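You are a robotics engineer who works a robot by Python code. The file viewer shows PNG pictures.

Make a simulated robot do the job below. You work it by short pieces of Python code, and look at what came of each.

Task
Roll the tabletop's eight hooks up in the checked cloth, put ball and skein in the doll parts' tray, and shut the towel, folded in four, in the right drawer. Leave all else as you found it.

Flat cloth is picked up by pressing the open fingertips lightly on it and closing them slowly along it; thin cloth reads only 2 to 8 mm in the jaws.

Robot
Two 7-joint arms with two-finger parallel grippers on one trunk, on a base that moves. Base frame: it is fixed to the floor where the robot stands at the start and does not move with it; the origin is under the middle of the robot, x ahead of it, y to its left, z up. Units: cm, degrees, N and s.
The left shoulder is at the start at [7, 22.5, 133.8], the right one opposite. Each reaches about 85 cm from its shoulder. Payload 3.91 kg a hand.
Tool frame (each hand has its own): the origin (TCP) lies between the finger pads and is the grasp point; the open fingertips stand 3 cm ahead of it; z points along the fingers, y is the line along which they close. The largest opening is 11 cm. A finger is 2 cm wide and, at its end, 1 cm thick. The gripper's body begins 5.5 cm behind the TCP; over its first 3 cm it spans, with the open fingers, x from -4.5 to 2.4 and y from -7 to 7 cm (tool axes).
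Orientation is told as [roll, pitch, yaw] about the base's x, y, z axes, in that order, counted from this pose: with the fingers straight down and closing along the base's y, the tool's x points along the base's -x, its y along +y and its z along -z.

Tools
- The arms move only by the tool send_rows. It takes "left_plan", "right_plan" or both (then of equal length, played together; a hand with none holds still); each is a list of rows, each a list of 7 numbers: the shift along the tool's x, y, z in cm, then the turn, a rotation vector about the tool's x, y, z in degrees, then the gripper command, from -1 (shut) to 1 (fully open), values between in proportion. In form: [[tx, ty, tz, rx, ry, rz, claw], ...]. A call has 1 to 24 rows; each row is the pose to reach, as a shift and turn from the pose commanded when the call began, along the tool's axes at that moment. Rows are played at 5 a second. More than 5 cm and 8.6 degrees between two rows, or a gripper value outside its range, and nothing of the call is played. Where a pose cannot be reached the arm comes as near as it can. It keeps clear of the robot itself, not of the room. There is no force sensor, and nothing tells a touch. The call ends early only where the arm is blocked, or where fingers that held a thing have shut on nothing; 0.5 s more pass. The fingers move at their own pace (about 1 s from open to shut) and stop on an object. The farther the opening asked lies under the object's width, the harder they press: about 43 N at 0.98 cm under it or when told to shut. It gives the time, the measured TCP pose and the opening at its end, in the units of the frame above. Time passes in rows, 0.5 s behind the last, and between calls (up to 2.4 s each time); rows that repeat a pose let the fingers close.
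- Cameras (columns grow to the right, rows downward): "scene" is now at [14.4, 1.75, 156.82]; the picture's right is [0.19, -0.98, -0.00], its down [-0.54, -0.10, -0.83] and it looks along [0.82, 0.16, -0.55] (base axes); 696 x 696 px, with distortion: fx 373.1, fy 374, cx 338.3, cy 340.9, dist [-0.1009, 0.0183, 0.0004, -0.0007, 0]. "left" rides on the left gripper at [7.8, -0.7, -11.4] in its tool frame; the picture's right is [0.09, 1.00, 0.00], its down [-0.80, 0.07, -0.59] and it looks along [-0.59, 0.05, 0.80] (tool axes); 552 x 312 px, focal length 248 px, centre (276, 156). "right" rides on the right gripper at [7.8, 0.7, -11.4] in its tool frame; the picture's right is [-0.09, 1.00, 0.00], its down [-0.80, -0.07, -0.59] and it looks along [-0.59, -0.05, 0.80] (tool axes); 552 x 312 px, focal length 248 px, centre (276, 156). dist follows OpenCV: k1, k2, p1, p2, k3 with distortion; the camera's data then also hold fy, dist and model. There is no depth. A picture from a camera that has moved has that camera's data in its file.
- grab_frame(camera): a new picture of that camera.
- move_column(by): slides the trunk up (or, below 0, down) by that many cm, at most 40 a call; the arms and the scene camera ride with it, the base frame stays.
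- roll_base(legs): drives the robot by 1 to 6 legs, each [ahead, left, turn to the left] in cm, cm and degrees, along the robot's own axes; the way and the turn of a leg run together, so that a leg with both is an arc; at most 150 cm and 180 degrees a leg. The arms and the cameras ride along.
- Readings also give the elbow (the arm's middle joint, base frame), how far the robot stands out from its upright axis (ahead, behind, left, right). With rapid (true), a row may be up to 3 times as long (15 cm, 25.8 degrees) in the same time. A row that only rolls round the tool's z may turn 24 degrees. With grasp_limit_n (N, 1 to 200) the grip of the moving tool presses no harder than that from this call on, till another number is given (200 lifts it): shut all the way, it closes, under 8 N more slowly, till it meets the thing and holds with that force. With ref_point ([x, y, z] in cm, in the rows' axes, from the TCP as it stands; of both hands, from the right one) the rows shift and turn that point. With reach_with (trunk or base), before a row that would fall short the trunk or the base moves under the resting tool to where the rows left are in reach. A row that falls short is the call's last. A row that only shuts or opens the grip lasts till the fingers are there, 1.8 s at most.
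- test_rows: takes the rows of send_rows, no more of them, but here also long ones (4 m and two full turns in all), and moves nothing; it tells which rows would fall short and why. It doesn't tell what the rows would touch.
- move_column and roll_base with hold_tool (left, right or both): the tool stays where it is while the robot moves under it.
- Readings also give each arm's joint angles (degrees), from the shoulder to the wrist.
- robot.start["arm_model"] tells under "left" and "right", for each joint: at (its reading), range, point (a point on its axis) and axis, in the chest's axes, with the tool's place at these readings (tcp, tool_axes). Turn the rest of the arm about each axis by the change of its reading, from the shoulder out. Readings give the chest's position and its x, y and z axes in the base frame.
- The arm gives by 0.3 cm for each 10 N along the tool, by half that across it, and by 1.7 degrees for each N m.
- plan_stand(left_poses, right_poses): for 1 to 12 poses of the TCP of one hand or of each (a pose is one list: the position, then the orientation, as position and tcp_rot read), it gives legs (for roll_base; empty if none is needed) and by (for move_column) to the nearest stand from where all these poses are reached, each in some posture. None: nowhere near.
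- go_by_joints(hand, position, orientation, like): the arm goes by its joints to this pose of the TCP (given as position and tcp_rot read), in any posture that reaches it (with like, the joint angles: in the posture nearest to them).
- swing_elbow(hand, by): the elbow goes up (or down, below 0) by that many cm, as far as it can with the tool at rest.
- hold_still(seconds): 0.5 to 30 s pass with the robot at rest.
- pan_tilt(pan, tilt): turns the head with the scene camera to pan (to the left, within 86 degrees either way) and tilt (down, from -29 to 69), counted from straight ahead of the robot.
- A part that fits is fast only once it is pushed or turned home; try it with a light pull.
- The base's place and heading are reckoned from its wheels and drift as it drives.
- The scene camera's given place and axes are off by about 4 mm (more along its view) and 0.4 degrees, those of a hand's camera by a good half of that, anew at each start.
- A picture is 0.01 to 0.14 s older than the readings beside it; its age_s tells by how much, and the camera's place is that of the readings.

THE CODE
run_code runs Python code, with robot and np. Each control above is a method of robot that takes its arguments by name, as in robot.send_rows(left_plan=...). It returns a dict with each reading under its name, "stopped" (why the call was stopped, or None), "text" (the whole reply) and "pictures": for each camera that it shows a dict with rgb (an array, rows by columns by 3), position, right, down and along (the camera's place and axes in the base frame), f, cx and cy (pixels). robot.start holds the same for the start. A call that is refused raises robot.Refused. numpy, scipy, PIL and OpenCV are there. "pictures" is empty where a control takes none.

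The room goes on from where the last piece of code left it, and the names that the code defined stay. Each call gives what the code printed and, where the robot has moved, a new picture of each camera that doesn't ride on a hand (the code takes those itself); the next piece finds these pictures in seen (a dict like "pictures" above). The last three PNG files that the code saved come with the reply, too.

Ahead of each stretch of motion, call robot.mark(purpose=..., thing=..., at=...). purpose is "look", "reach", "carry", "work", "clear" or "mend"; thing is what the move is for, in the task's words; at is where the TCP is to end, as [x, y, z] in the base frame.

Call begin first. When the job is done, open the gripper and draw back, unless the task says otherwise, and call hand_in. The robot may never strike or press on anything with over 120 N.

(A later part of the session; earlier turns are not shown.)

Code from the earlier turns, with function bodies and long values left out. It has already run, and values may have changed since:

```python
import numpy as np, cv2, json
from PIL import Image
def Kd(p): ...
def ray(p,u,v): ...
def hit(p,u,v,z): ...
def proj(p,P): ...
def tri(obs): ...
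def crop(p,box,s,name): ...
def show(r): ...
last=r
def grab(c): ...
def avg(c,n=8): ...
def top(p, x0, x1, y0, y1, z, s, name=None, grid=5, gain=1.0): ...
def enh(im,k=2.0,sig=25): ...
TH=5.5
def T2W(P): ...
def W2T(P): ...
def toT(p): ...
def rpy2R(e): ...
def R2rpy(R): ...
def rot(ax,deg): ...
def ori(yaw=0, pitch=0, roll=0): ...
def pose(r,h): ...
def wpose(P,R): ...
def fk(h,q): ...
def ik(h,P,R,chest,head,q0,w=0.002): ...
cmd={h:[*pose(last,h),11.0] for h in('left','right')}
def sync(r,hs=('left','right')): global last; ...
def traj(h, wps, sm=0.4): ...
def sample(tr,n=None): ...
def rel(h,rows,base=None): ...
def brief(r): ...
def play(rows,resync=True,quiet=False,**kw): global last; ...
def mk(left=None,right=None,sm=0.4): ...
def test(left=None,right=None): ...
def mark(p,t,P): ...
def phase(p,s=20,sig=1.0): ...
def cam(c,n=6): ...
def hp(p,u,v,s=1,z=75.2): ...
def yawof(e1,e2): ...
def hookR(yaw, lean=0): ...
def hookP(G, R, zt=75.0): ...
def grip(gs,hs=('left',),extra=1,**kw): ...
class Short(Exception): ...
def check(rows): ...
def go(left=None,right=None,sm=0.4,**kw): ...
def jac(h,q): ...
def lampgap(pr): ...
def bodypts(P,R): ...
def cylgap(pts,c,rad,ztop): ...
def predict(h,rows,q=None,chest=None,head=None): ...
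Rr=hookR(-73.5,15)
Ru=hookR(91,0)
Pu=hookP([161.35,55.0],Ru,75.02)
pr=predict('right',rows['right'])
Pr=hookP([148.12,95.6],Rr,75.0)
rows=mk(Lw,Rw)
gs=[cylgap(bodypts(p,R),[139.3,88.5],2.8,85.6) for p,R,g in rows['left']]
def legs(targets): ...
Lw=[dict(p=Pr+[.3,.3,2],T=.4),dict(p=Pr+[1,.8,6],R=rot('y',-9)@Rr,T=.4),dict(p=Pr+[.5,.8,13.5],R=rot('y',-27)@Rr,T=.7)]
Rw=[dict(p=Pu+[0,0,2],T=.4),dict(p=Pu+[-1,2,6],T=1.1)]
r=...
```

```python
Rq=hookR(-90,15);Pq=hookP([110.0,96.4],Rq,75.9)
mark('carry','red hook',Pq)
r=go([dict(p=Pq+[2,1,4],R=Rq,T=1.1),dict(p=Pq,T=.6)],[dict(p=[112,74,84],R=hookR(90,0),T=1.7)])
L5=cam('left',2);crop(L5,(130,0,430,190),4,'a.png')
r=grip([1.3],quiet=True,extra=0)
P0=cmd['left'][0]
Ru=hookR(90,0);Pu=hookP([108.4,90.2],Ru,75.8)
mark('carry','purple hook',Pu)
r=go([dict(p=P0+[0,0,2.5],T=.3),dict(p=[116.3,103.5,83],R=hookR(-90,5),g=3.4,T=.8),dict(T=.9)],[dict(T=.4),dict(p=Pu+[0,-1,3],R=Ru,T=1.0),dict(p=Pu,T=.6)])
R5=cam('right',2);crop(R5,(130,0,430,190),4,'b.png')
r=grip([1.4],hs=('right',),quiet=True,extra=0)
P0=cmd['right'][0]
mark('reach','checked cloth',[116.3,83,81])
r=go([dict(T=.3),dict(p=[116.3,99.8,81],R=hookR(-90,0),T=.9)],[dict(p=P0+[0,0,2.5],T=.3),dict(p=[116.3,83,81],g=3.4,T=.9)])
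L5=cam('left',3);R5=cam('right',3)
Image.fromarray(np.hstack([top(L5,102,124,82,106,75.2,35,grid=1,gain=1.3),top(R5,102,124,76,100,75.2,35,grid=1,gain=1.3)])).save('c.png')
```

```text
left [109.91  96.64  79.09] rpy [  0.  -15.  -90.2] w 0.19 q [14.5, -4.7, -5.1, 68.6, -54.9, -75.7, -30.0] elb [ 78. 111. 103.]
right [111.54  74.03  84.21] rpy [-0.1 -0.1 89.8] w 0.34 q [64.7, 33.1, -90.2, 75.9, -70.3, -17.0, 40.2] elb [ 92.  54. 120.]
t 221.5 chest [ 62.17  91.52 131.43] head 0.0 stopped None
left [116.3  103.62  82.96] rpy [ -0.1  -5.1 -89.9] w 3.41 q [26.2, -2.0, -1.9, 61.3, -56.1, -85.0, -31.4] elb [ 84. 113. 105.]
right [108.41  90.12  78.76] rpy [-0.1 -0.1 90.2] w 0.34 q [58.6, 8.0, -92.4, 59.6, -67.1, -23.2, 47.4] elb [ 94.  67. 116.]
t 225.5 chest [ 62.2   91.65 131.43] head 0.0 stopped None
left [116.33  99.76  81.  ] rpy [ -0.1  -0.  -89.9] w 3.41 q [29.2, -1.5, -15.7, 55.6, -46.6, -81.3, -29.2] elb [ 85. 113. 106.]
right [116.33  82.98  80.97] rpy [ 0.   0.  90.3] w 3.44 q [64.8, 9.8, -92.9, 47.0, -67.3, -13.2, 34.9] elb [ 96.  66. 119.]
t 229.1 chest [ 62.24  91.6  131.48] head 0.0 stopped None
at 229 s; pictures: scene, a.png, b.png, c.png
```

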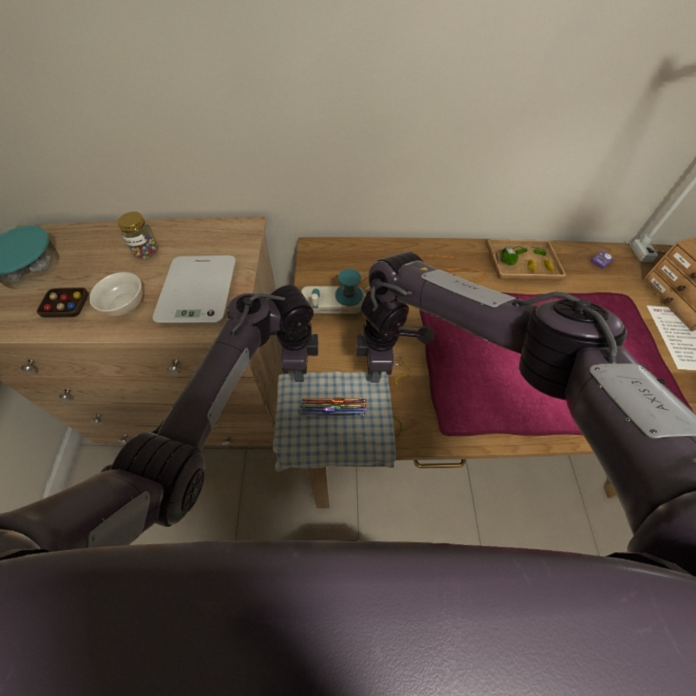

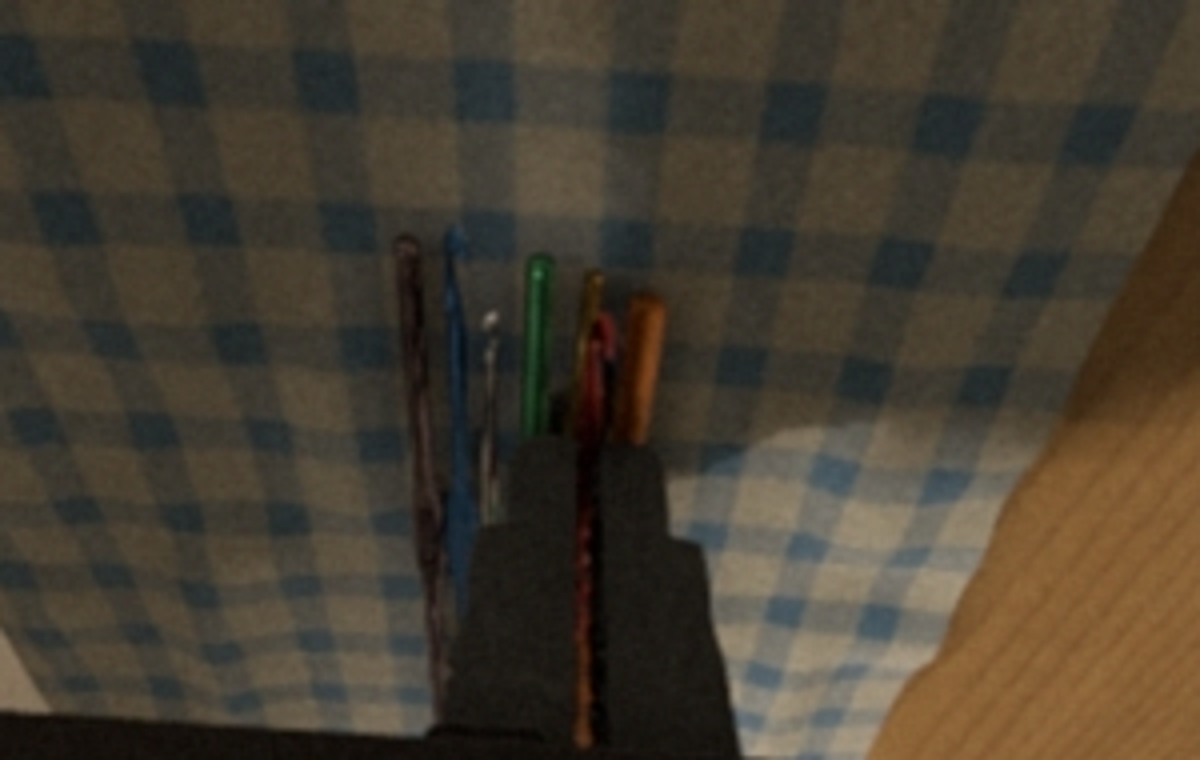

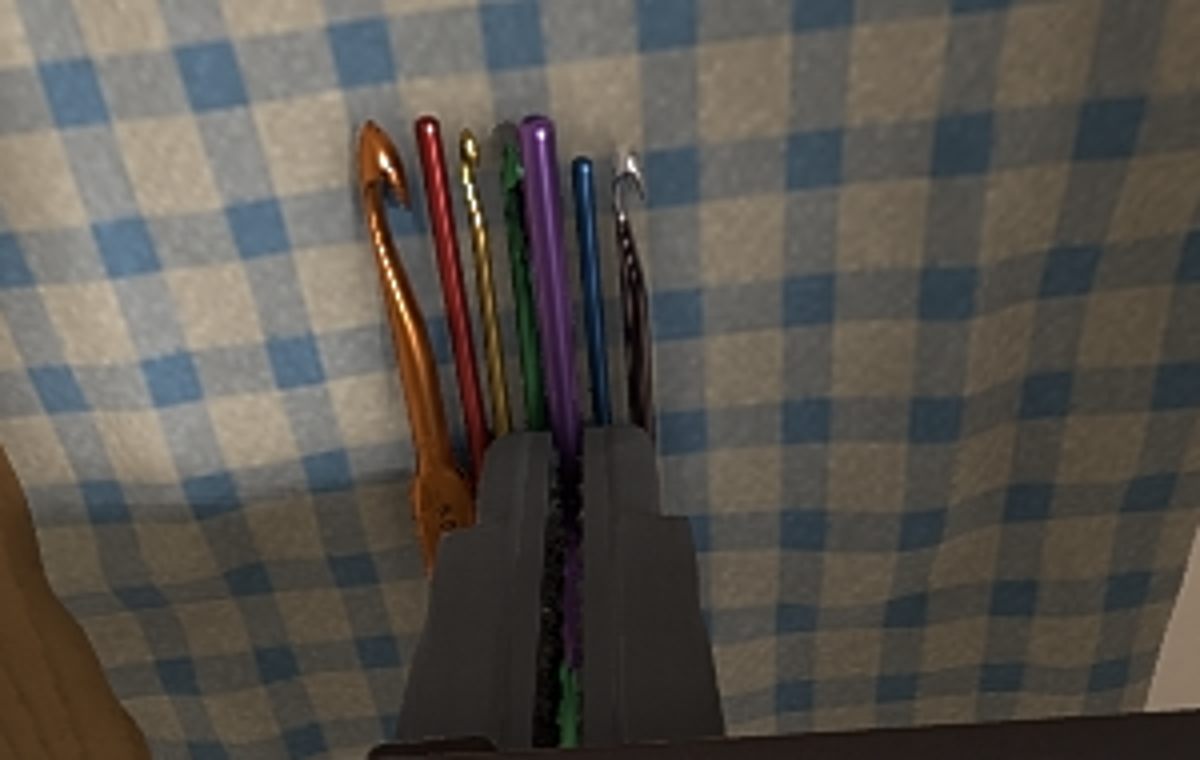

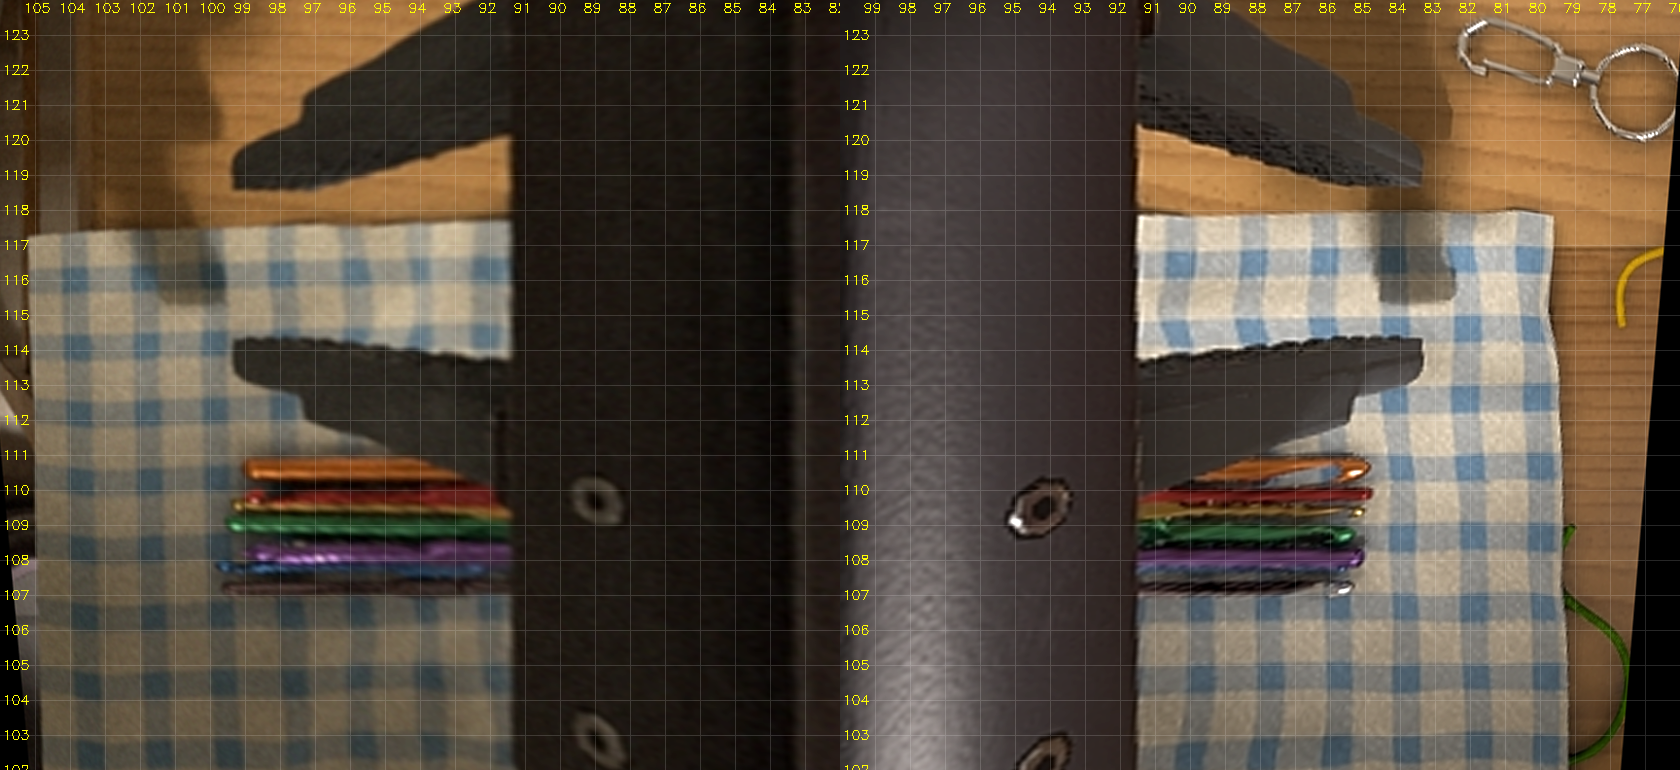

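```python
YW={'left':-90,'right':90}
def tipP(a,b,z,R): return np.array([a,b,z])-3*R[:,2]
B={'left':99.8,'right':83.0};EDGE={'left':117.5,'right':117.9}
mark('work','checked cloth',[115,91.4,78])
wp={h:[dict(p=[EDGE[h]-.4-1.5,B[h],79],R=ori(YW[h]),g=3.0,T=.4),dict(p=[EDGE[h]-.4-1.5,B[h],78.0],T=.4)] for h in B}
r=go(wp['left'],wp['right'],resync=False,quiet=True);print(pose(r,'left')[0],pose(r,'right')[0])
gs=[2.6,2.2,1.8,1.4,1.0,0.6,0,0,0,0,0,0]
gl=[3.0,3.0,2.8,2.4,2.0,1.6,1.2,0.8,0.5,0.4,0.4,0.4]
rows={h:[(np.array([EDGE[h]-3.4+w/2,B[h],78.0]),ori(YW[h]),g) for g,w in zip(gs,gl)] for h in B}
check(rows);r=play(rows,resync=False)
L5=cam('left',3);R5=cam('right',3);crop(L5,(130,0,430,190),3.5,'a.png');crop(R5,(130,0,430,190),3.5,'b.png')
S5=cam('scene',6);crop(S5,(250,340,430,490),6,'c.png')
```

```text
[115.64  99.81  78.15] [116.04  83.07  78.15]
left [114.35  99.77  78.15] rpy [  0.4   0.  -89.8] w 0.19 q [26.1, 0.7, -20.3, 56.6, -44.1, -76.8, -28.4] elb [ 83. 114. 105.]
right [114.77  83.08  78.14] rpy [-0.1  0.2 89.8] w 0.19 q [61.6, 9.7, -93.7, 46.7, -64.0, -14.7, 34.8] elb [ 95.  66. 117.]
t 248.1 chest [ 62.17  91.6  131.48] head 0.0 stopped None
at 248 s; pictures: scene, a.png, b.png, c.png
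```

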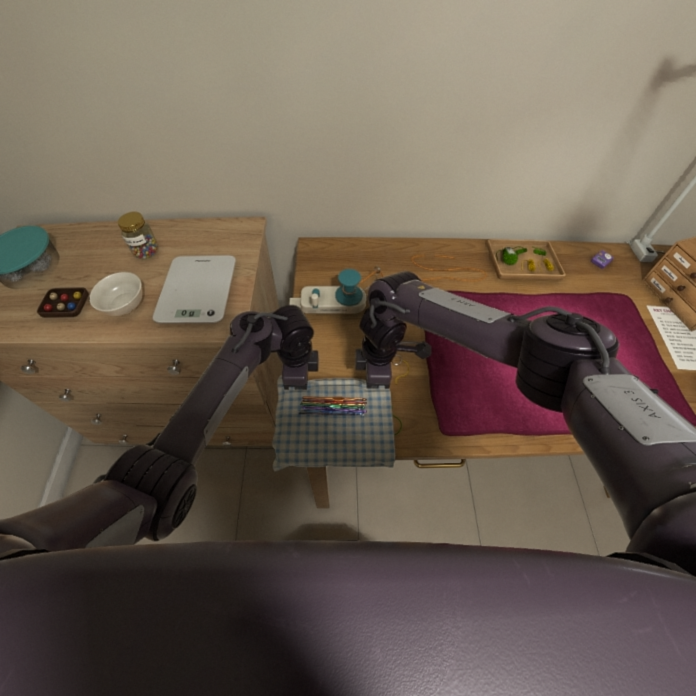

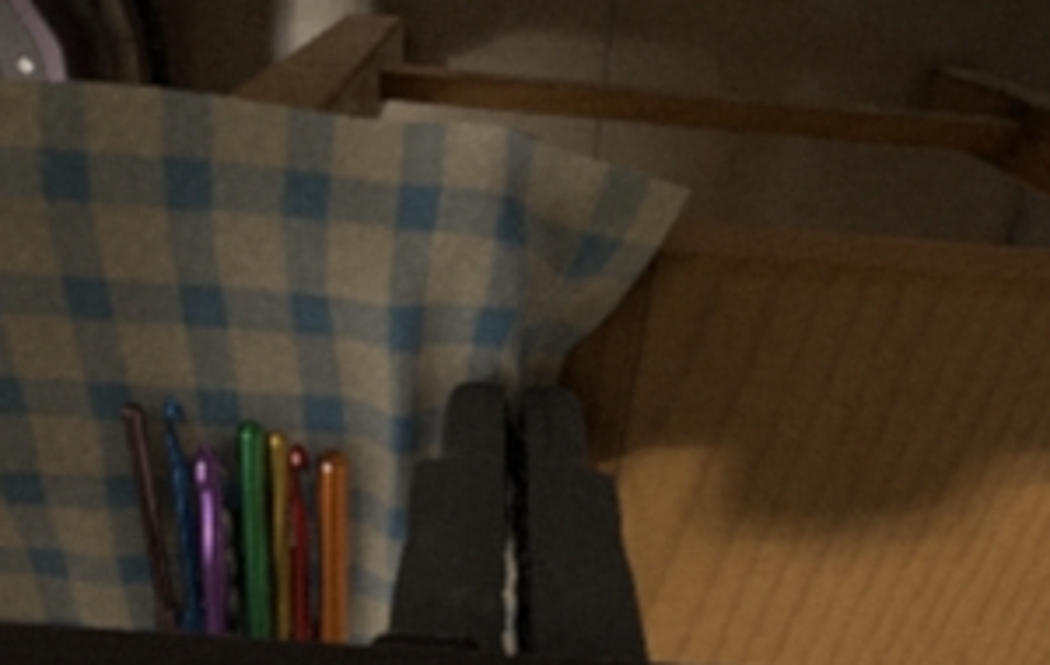

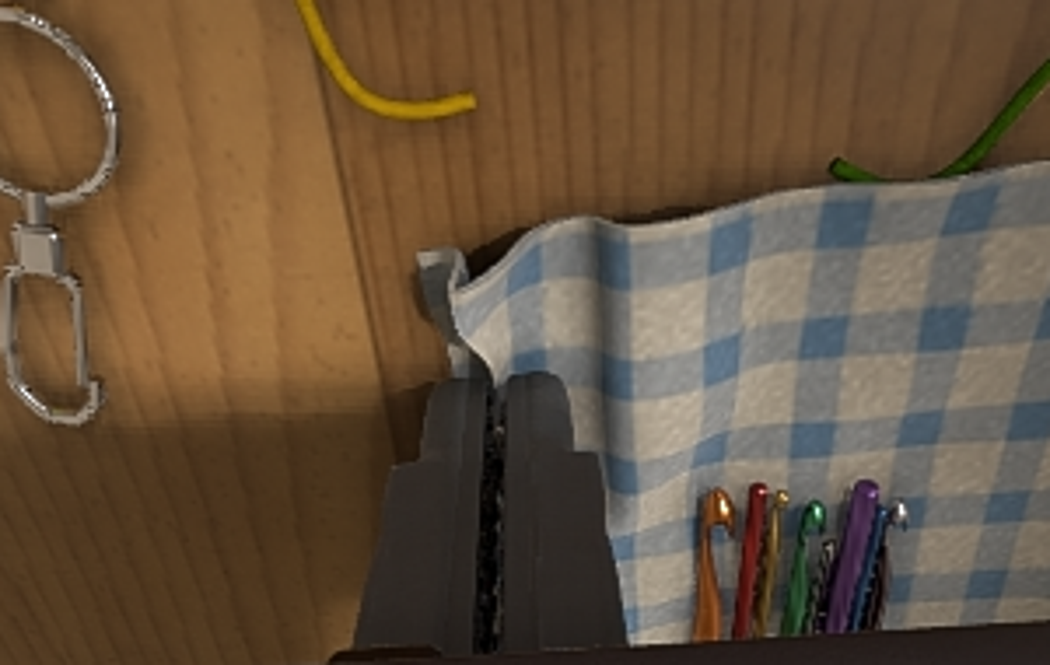

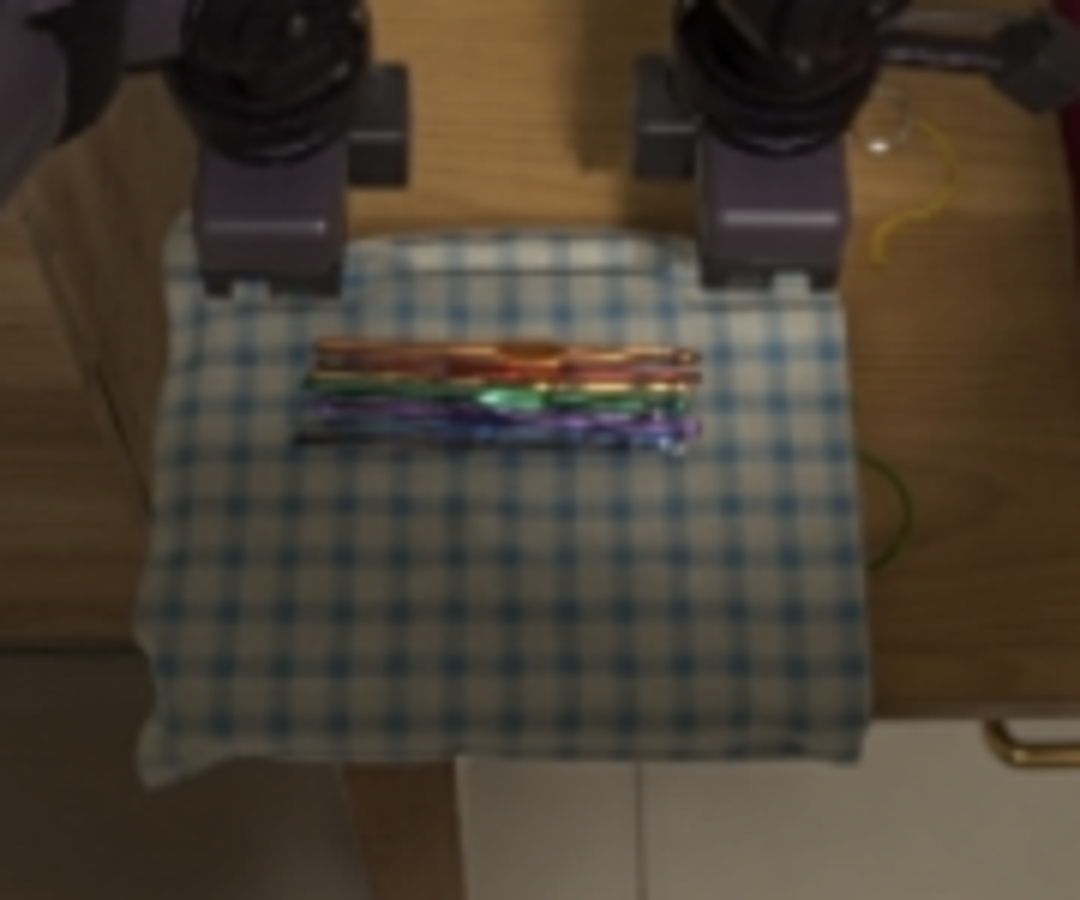

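```python
def both(pts,B,da={'left':0,'right':0}):
    out={}
    for h in B:
        out[h]=[]
        for q in pts:
            R=ori(YW[h],q['pit']);w=dict(p=tipP(q['a']+da[h],B[h],q['z'],R),R=R,T=q.get('T',.4))
            if 'g' in q: w['g']=q['g']
            out[h].append(w)
    return out['left'],out['right']
def views(n=3):
    global L5,R5,S5
    L5=cam('left',n);R5=cam('right',n);S5=cam('scene',6)
    a=cv2.resize(np.clip(L5['rgb'][0:190,110:442]*1.3,0,255).astype(np.uint8),None,fx=2.6,fy=2.6,interpolation=cv2.INTER_CUBIC);b=cv2.resize(np.clip(R5['rgb'][0:190,110:442]*1.2,0,255).astype(np.uint8),None,fx=2.6,fy=2.6,interpolation=cv2.INTER_CUBIC)
    Image.fromarray(np.hstack([a,b])).save('a.png');top(S5,92,124,72,110,76,25,'c.png',grid=2,gain=1.4)
pts=[dict(a=113.9,z=76.6,pit=-8),dict(a=112.3,z=78.0,pit=-22),dict(a=109.8,z=78.1,pit=-38),dict(a=107.5,z=77.5,pit=-48),dict(a=106,z=77.0,pit=-50)]
mark('work','checked cloth',[103.7,91.4,79])
r=go(*both(pts,B));views()
```

```text
left [103.79  99.7   78.88] rpy [ 50.1   0.1 -90. ] w 0.19 q [29.6, 31.2, -102.9, 91.7, 50.8, -54.3, -32.6] elb [ 81. 128. 108.]
right [103.64  83.06  78.93] rpy [-49.9   0.1  90. ] w 0.19 q [66.9, 19.0, -142.5, 96.5, 12.6, -71.3, 36.9] elb [ 95.  61. 119.]
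t 251.4 chest [ 62.04  91.63 131.39] head 0.0 stopped None
at 252 s; pictures: scene, a.png, c.png
```

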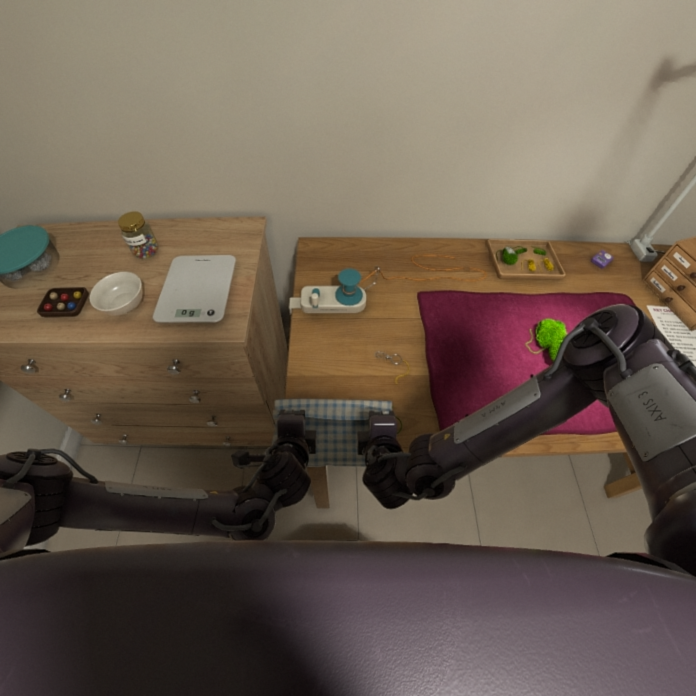

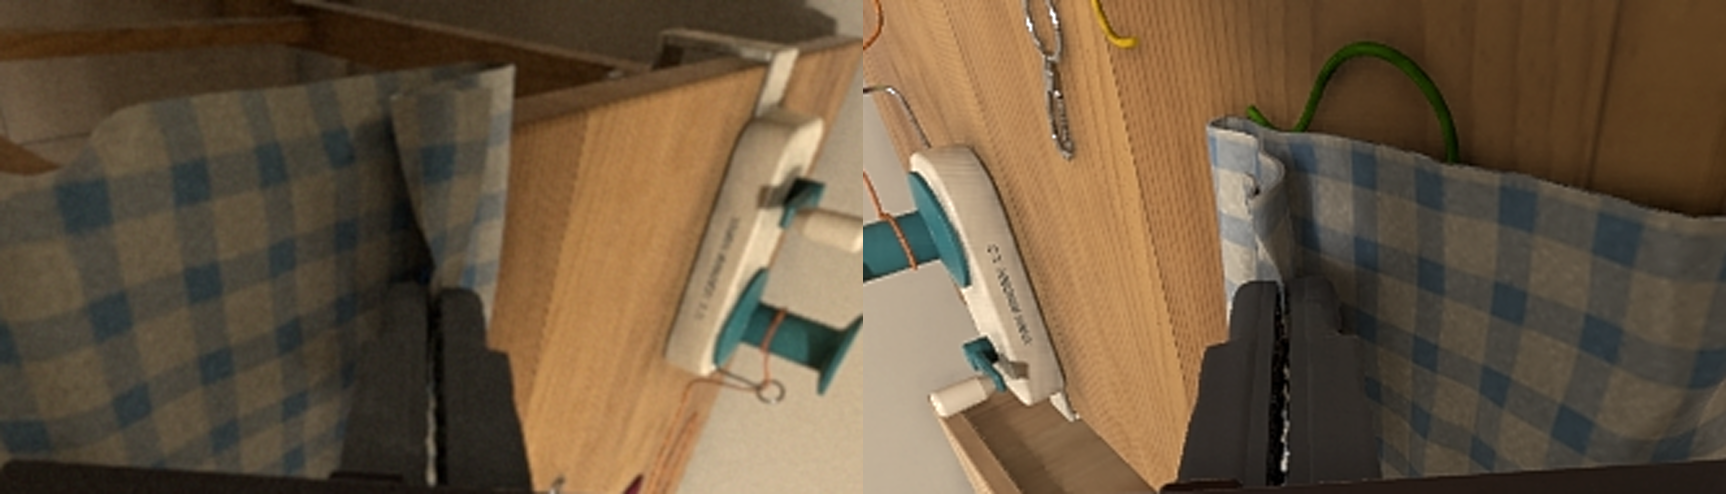

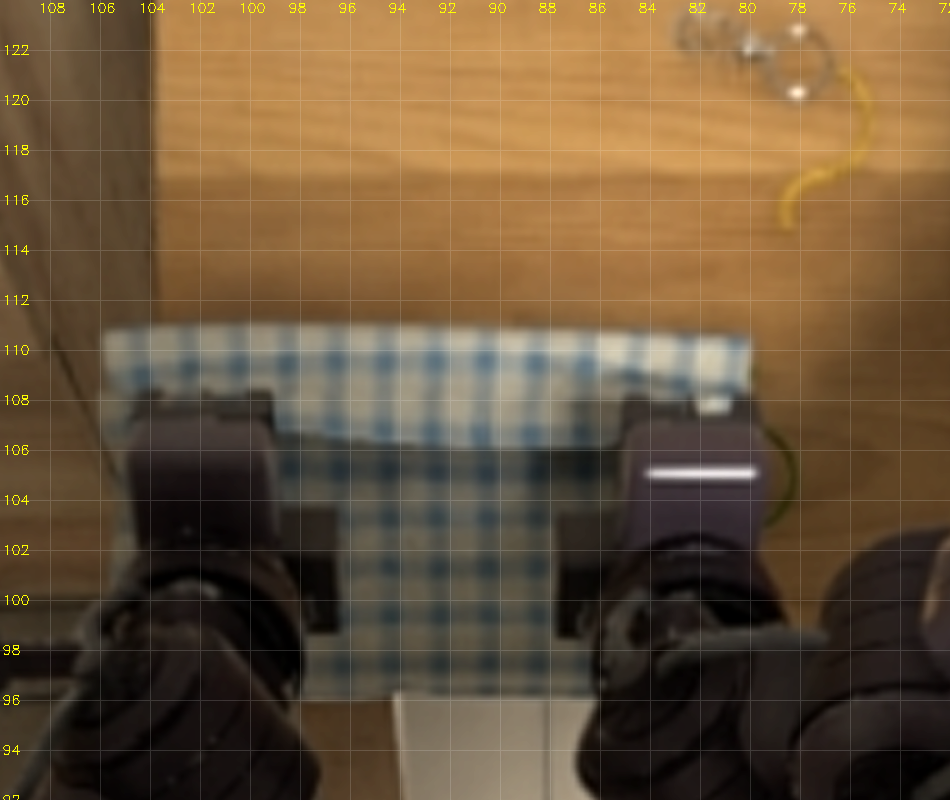

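```python
mark('work','checked cloth',[101.5,91.4,78.5])
r=go(*both([dict(a=103.9,z=76.4,pit=-47,T=.6)],B),quiet=True)
r=grip([1.8],hs=('left','right'),quiet=True,extra=0)
B2={'left':98.3,'right':86.0}
mark('work','checked cloth',[106,92,81])
l,rr=both([dict(a=102.3,z=77.9,pit=-45,T=.4)],B)
l2,r2=both([dict(a=105.5,z=78.6,pit=-10,g=5.5,T=1.0)],B2)
r=go(l+l2,rr+r2);views()
```

```text
left [104.82  98.24  81.53] rpy [  9.9  -0.2 -89.9] w 5.46 q [3.1, 8.5, -27.2, 93.3, -32.9, -81.8, -29.1] elb [ 72. 118. 102.]
right [104.94  85.99  81.53] rpy [-10.1  -0.2  89.8] w 5.49 q [45.2, 24.1, -76.4, 85.9, -68.9, -47.0, 46.4] elb [ 89.  59. 112.]
t 256.0 chest [ 62.07  91.59 131.38] head 0.0 stopped None
at 256 s; pictures: scene, a.png, c.png
```

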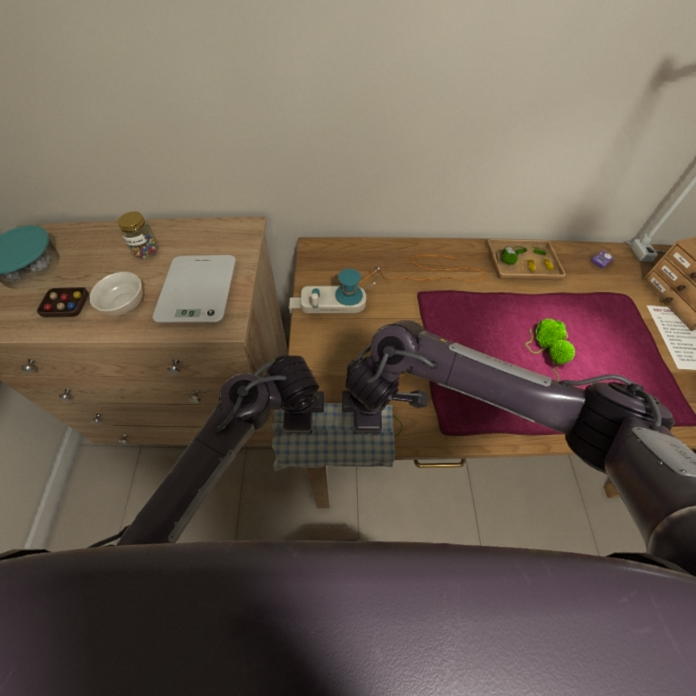

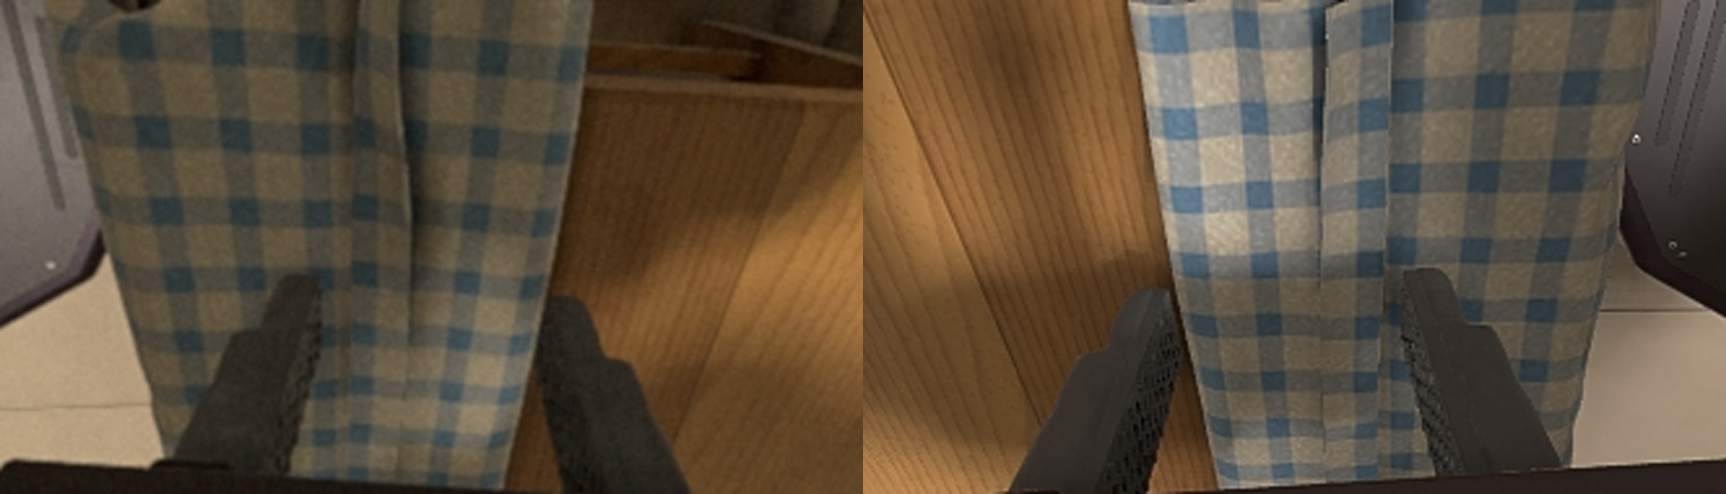

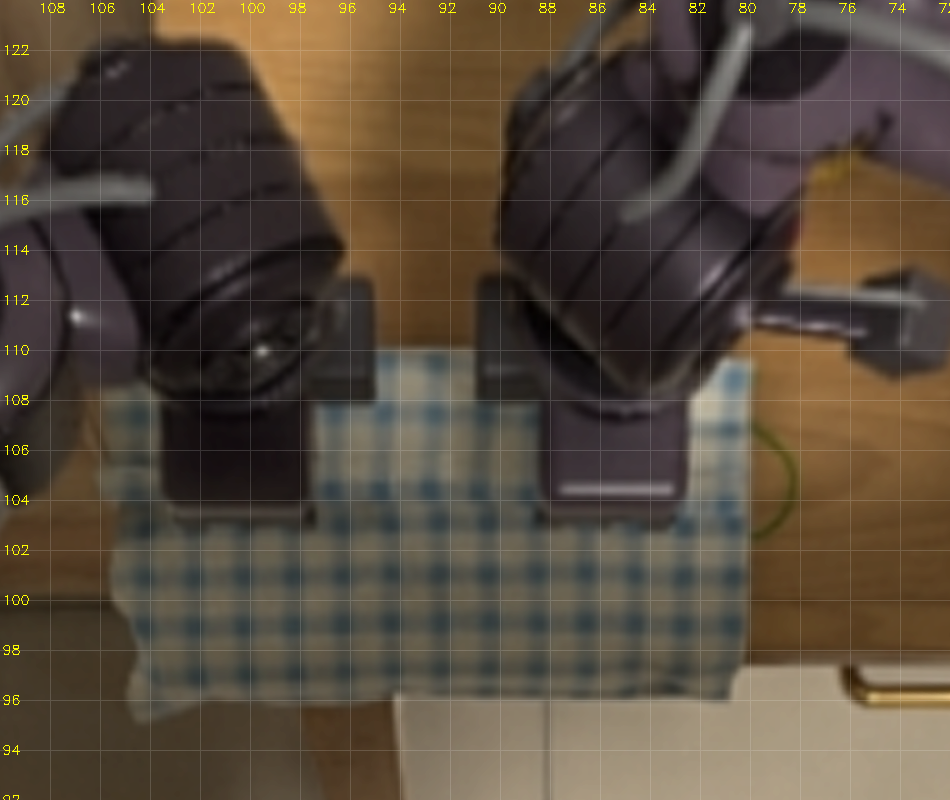

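```python
def tops(z=75.8,a0=95,a1=115,name='b.png'):
    Image.fromarray(np.hstack([top(L5,a0,a1,86,108,z,38,grid=1,gain=1.6),top(R5,a0,a1,76,98,z,38,grid=1,gain=1.4)])).save(name)
tops()
```

```text
at 256 s; pictures: b.png
```

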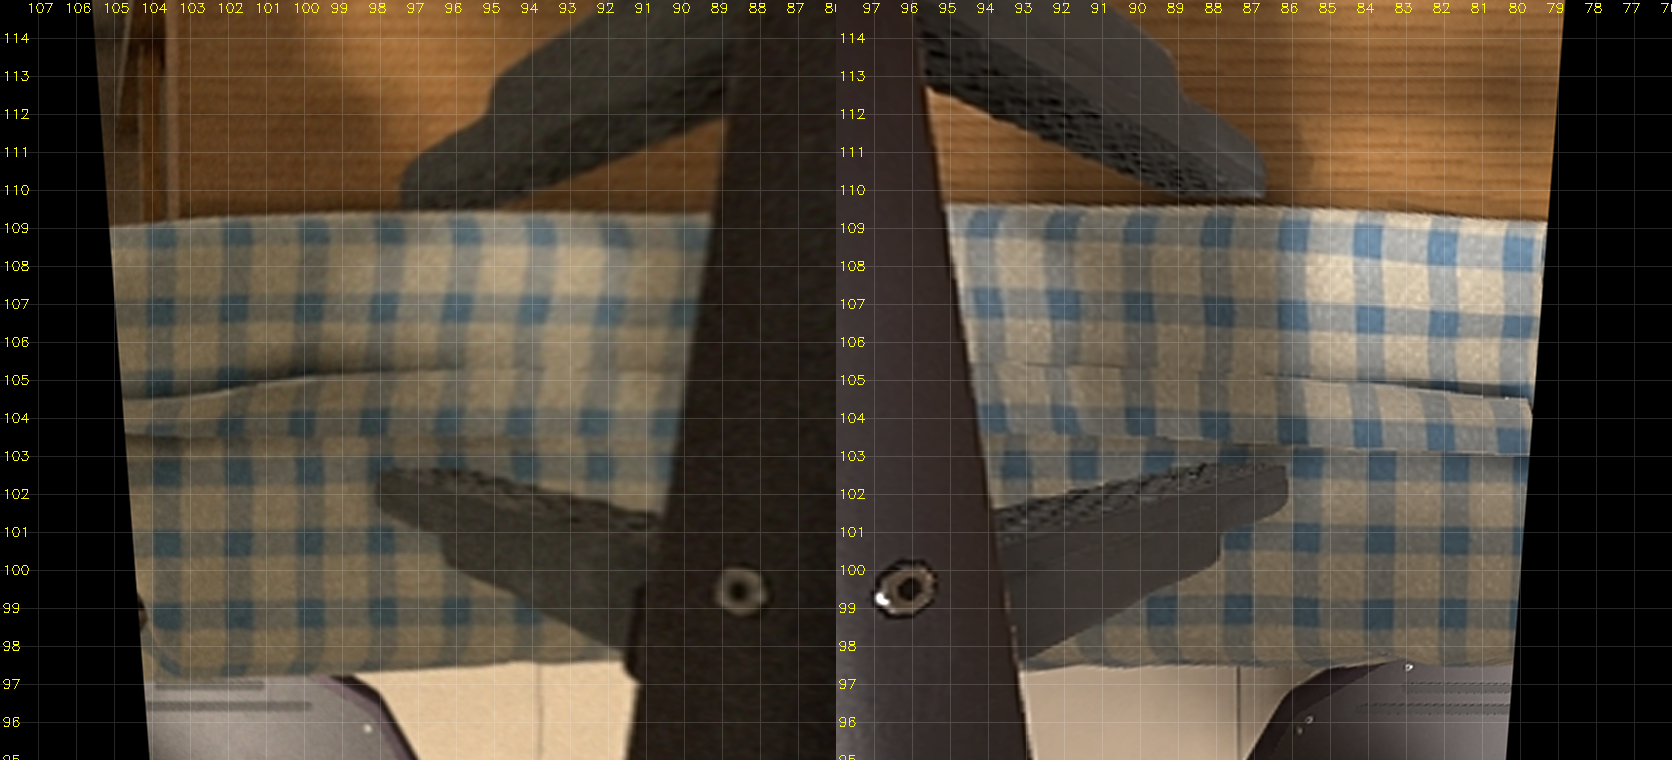

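```python
B={'left':98.0,'right':86.2}
def gatherpose(h,aN,w,phi,zF=75.12):
    R=ori(YW[h],phi);s,c=np.sin(np.radians(phi)),np.cos(np.radians(phi))
    return tipP(aN+w/2*c,B[h],zF+w/2*s,R),R
aN=104.8;phi=7;w0=5.6
wp={}
for h in B:
    P,R=gatherpose(h,aN,w0,phi);wp[h]=[dict(p=P+[0,0,1.6],R=R,g=w0,T=.6),dict(p=P,T=.5)]
mark('work','checked cloth',[106,92,78.3])
r=go(wp['left'],wp['right'],resync=False,quiet=True);print([pose(r,h)[0]-cmd[h][0] for h in B])
gs=[5.0,4.4,3.8,3.2,2.6,2.1,1.7,1.7,1.7,1.7];gl=[5.6,5.5,5.1,4.5,3.9,3.3,2.7,2.2,1.9,1.8]
rows={h:[(*gatherpose(h,aN,w,phi),g) for g,w in zip(gs,gl)] for h in B}
check(rows);r=play(rows,resync=False,grasp_limit_n=15);print([pose(r,h)[0]-cmd[h][0] for h in B]);views()
```

```text
[array([ 0.1 , -0.02,  0.04]), array([ 0.05, -0.04,  0.01])]
left [106.14  98.    78.29] rpy [ -7.2   0.3 -90.1] w 1.58 q [11.2, -5.2, -13.5, 72.3, -37.3, -91.5, -38.4] elb [ 76. 111. 102.]
right [106.11  86.13  78.25] rpy [ 7.3 -0.1 90.2] w 1.64 q [48.6, 12.2, -73.5, 58.5, -77.3, -32.1, 37.5] elb [ 91.  65. 112.]
t 261.1 chest [ 62.09  91.59 131.38] head 0.0 stopped None
[array([ 0.08, -0.  ,  0.08]), array([ 0.05, -0.07,  0.04])]
at 262 s; pictures: scene, a.png, c.png
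```

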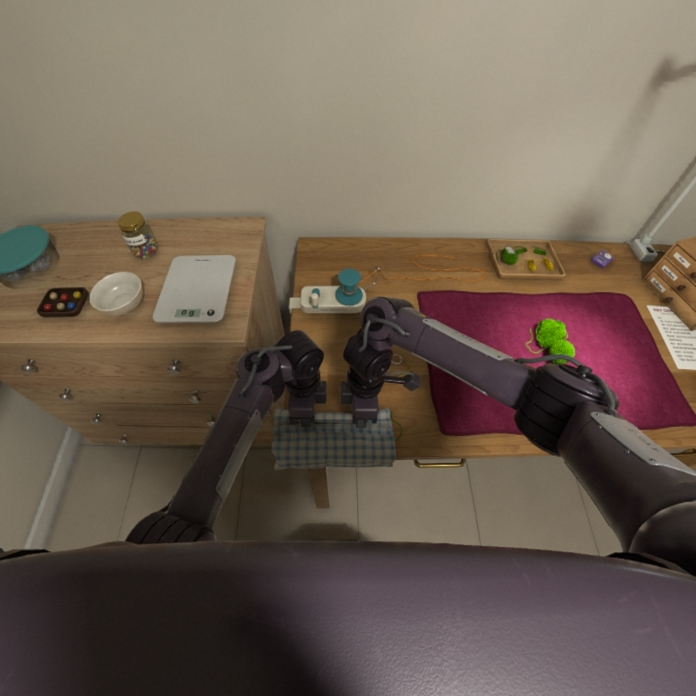

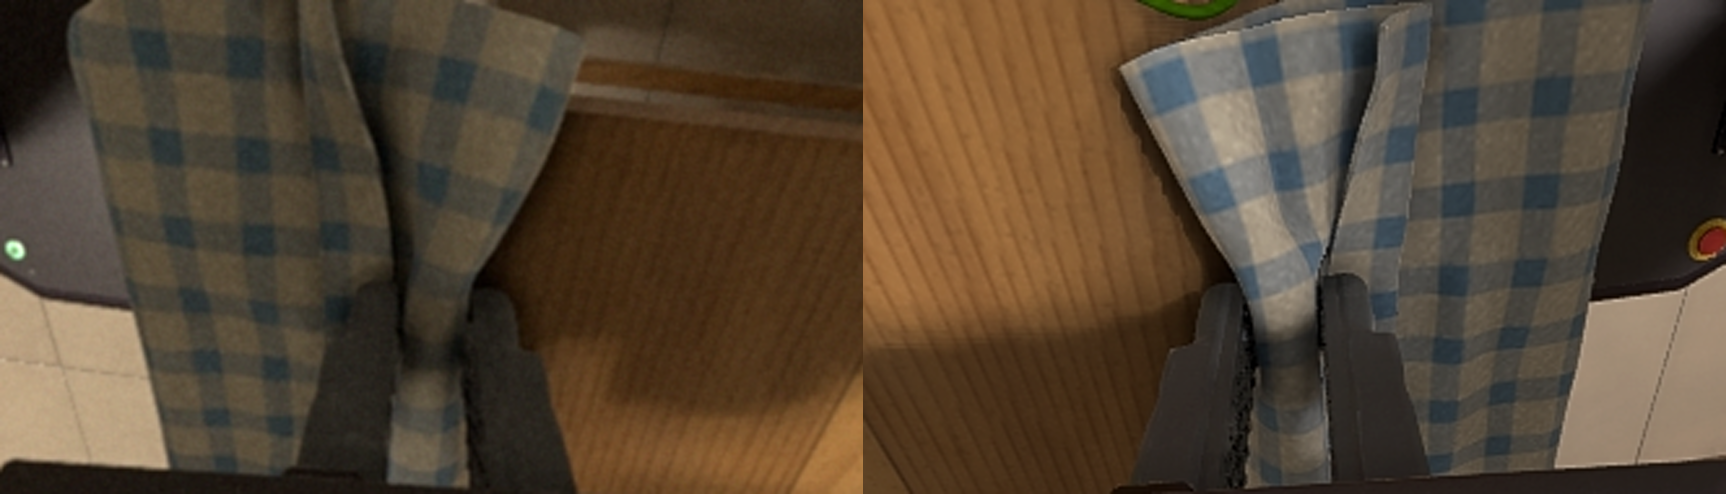

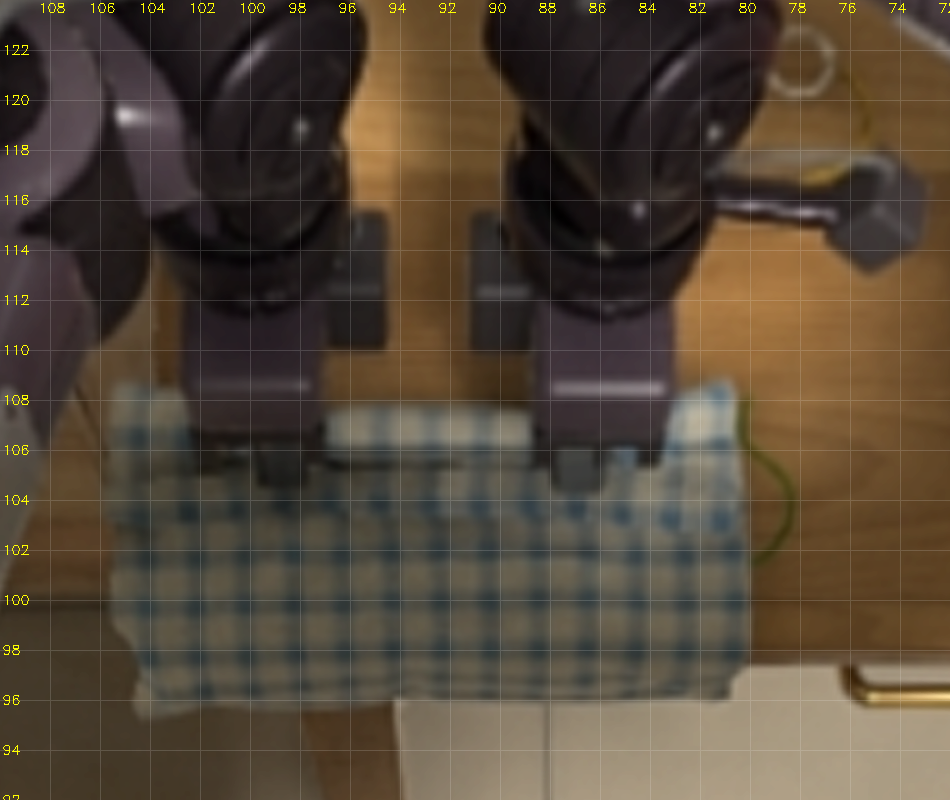

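```python
r=grip([0],hs=('left','right'),quiet=True,grasp_limit_n=15);print(r['left_width'],r['right_width'])
B={'left':98.5,'right':86.7}
pts=[dict(a=105.8,z=76.6,pit=0,T=.4),dict(a=106.6,z=77.8,pit=-30,T=.8),dict(a=107.0,z=78.0,pit=-68,T=1.0)]
mark('work','checked cloth',[104.2,92.6,79])
r=go(*both(pts,B));views()
```

```text
0.84 0.99
left [104.26  98.35  79.25] rpy [ 68.3  -0.3 -90.5] w 0.78 q [29.9, 19.4, -116.4, 74.5, 76.5, -45.8, -37.4] elb [ 82. 122. 106.]
right [104.26  86.89  79.17] rpy [-67.7  -0.6  90.4] w 0.87 q [48.1, 6.6, -147.4, 72.5, 76.3, -73.2, -14.9] elb [ 90.  67. 110.]
t 266.8 chest [ 61.99  91.64 131.45] head 0.0 stopped None
at 267 s; pictures: scene, a.png, c.png
```

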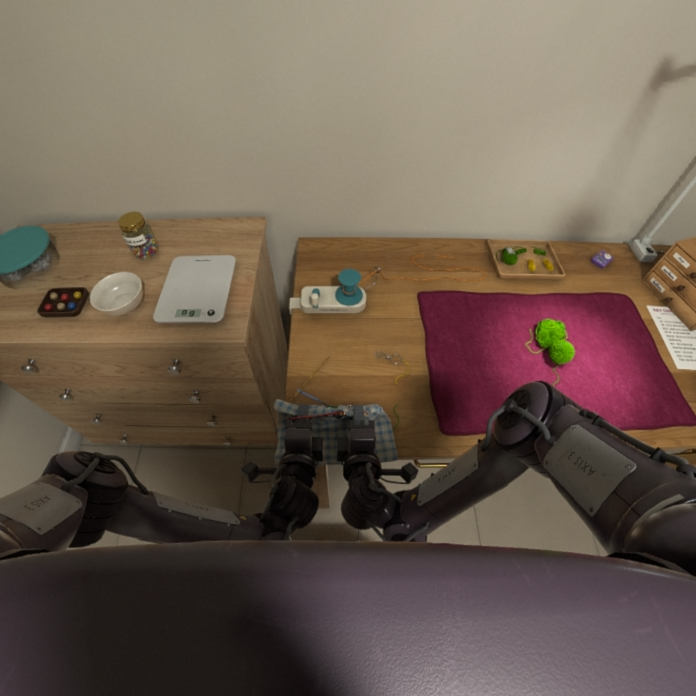

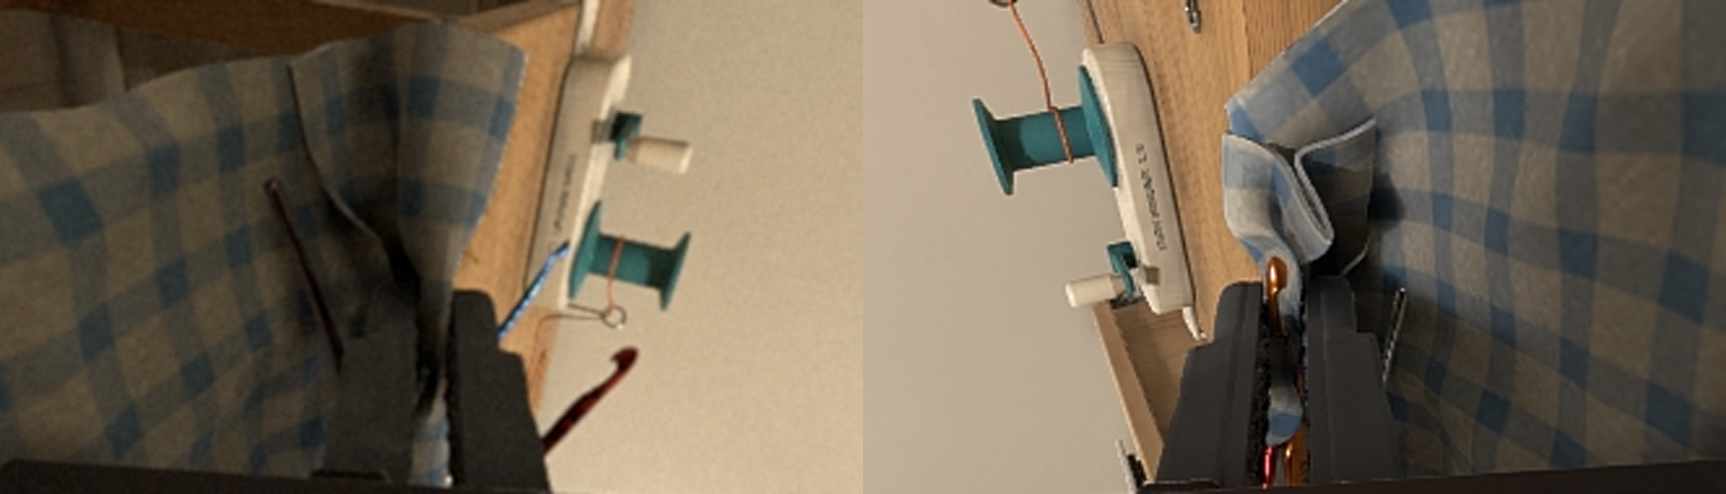

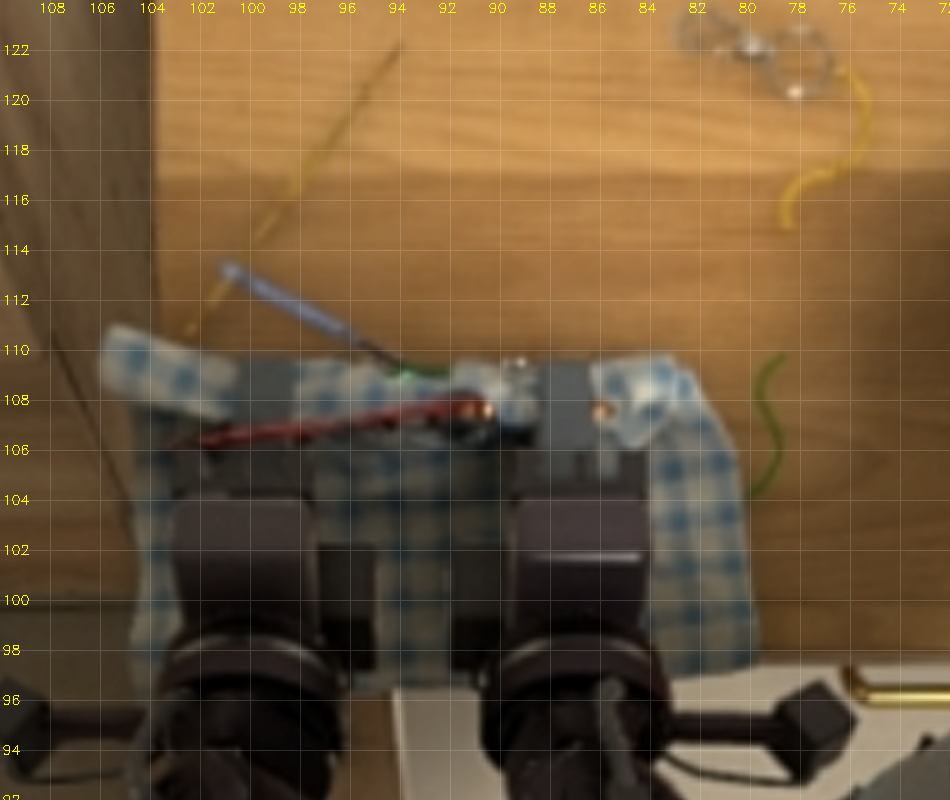

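```python
crop(L5,(0,0,552,312),3,'a.png');crop(R5,(0,0,552,312),3,'b.png')
S5=cam('scene',15);crop(S5,(255,345,425,485),9,'c.png')
```

```text
at 267 s; pictures: a.png, b.png, c.png
```

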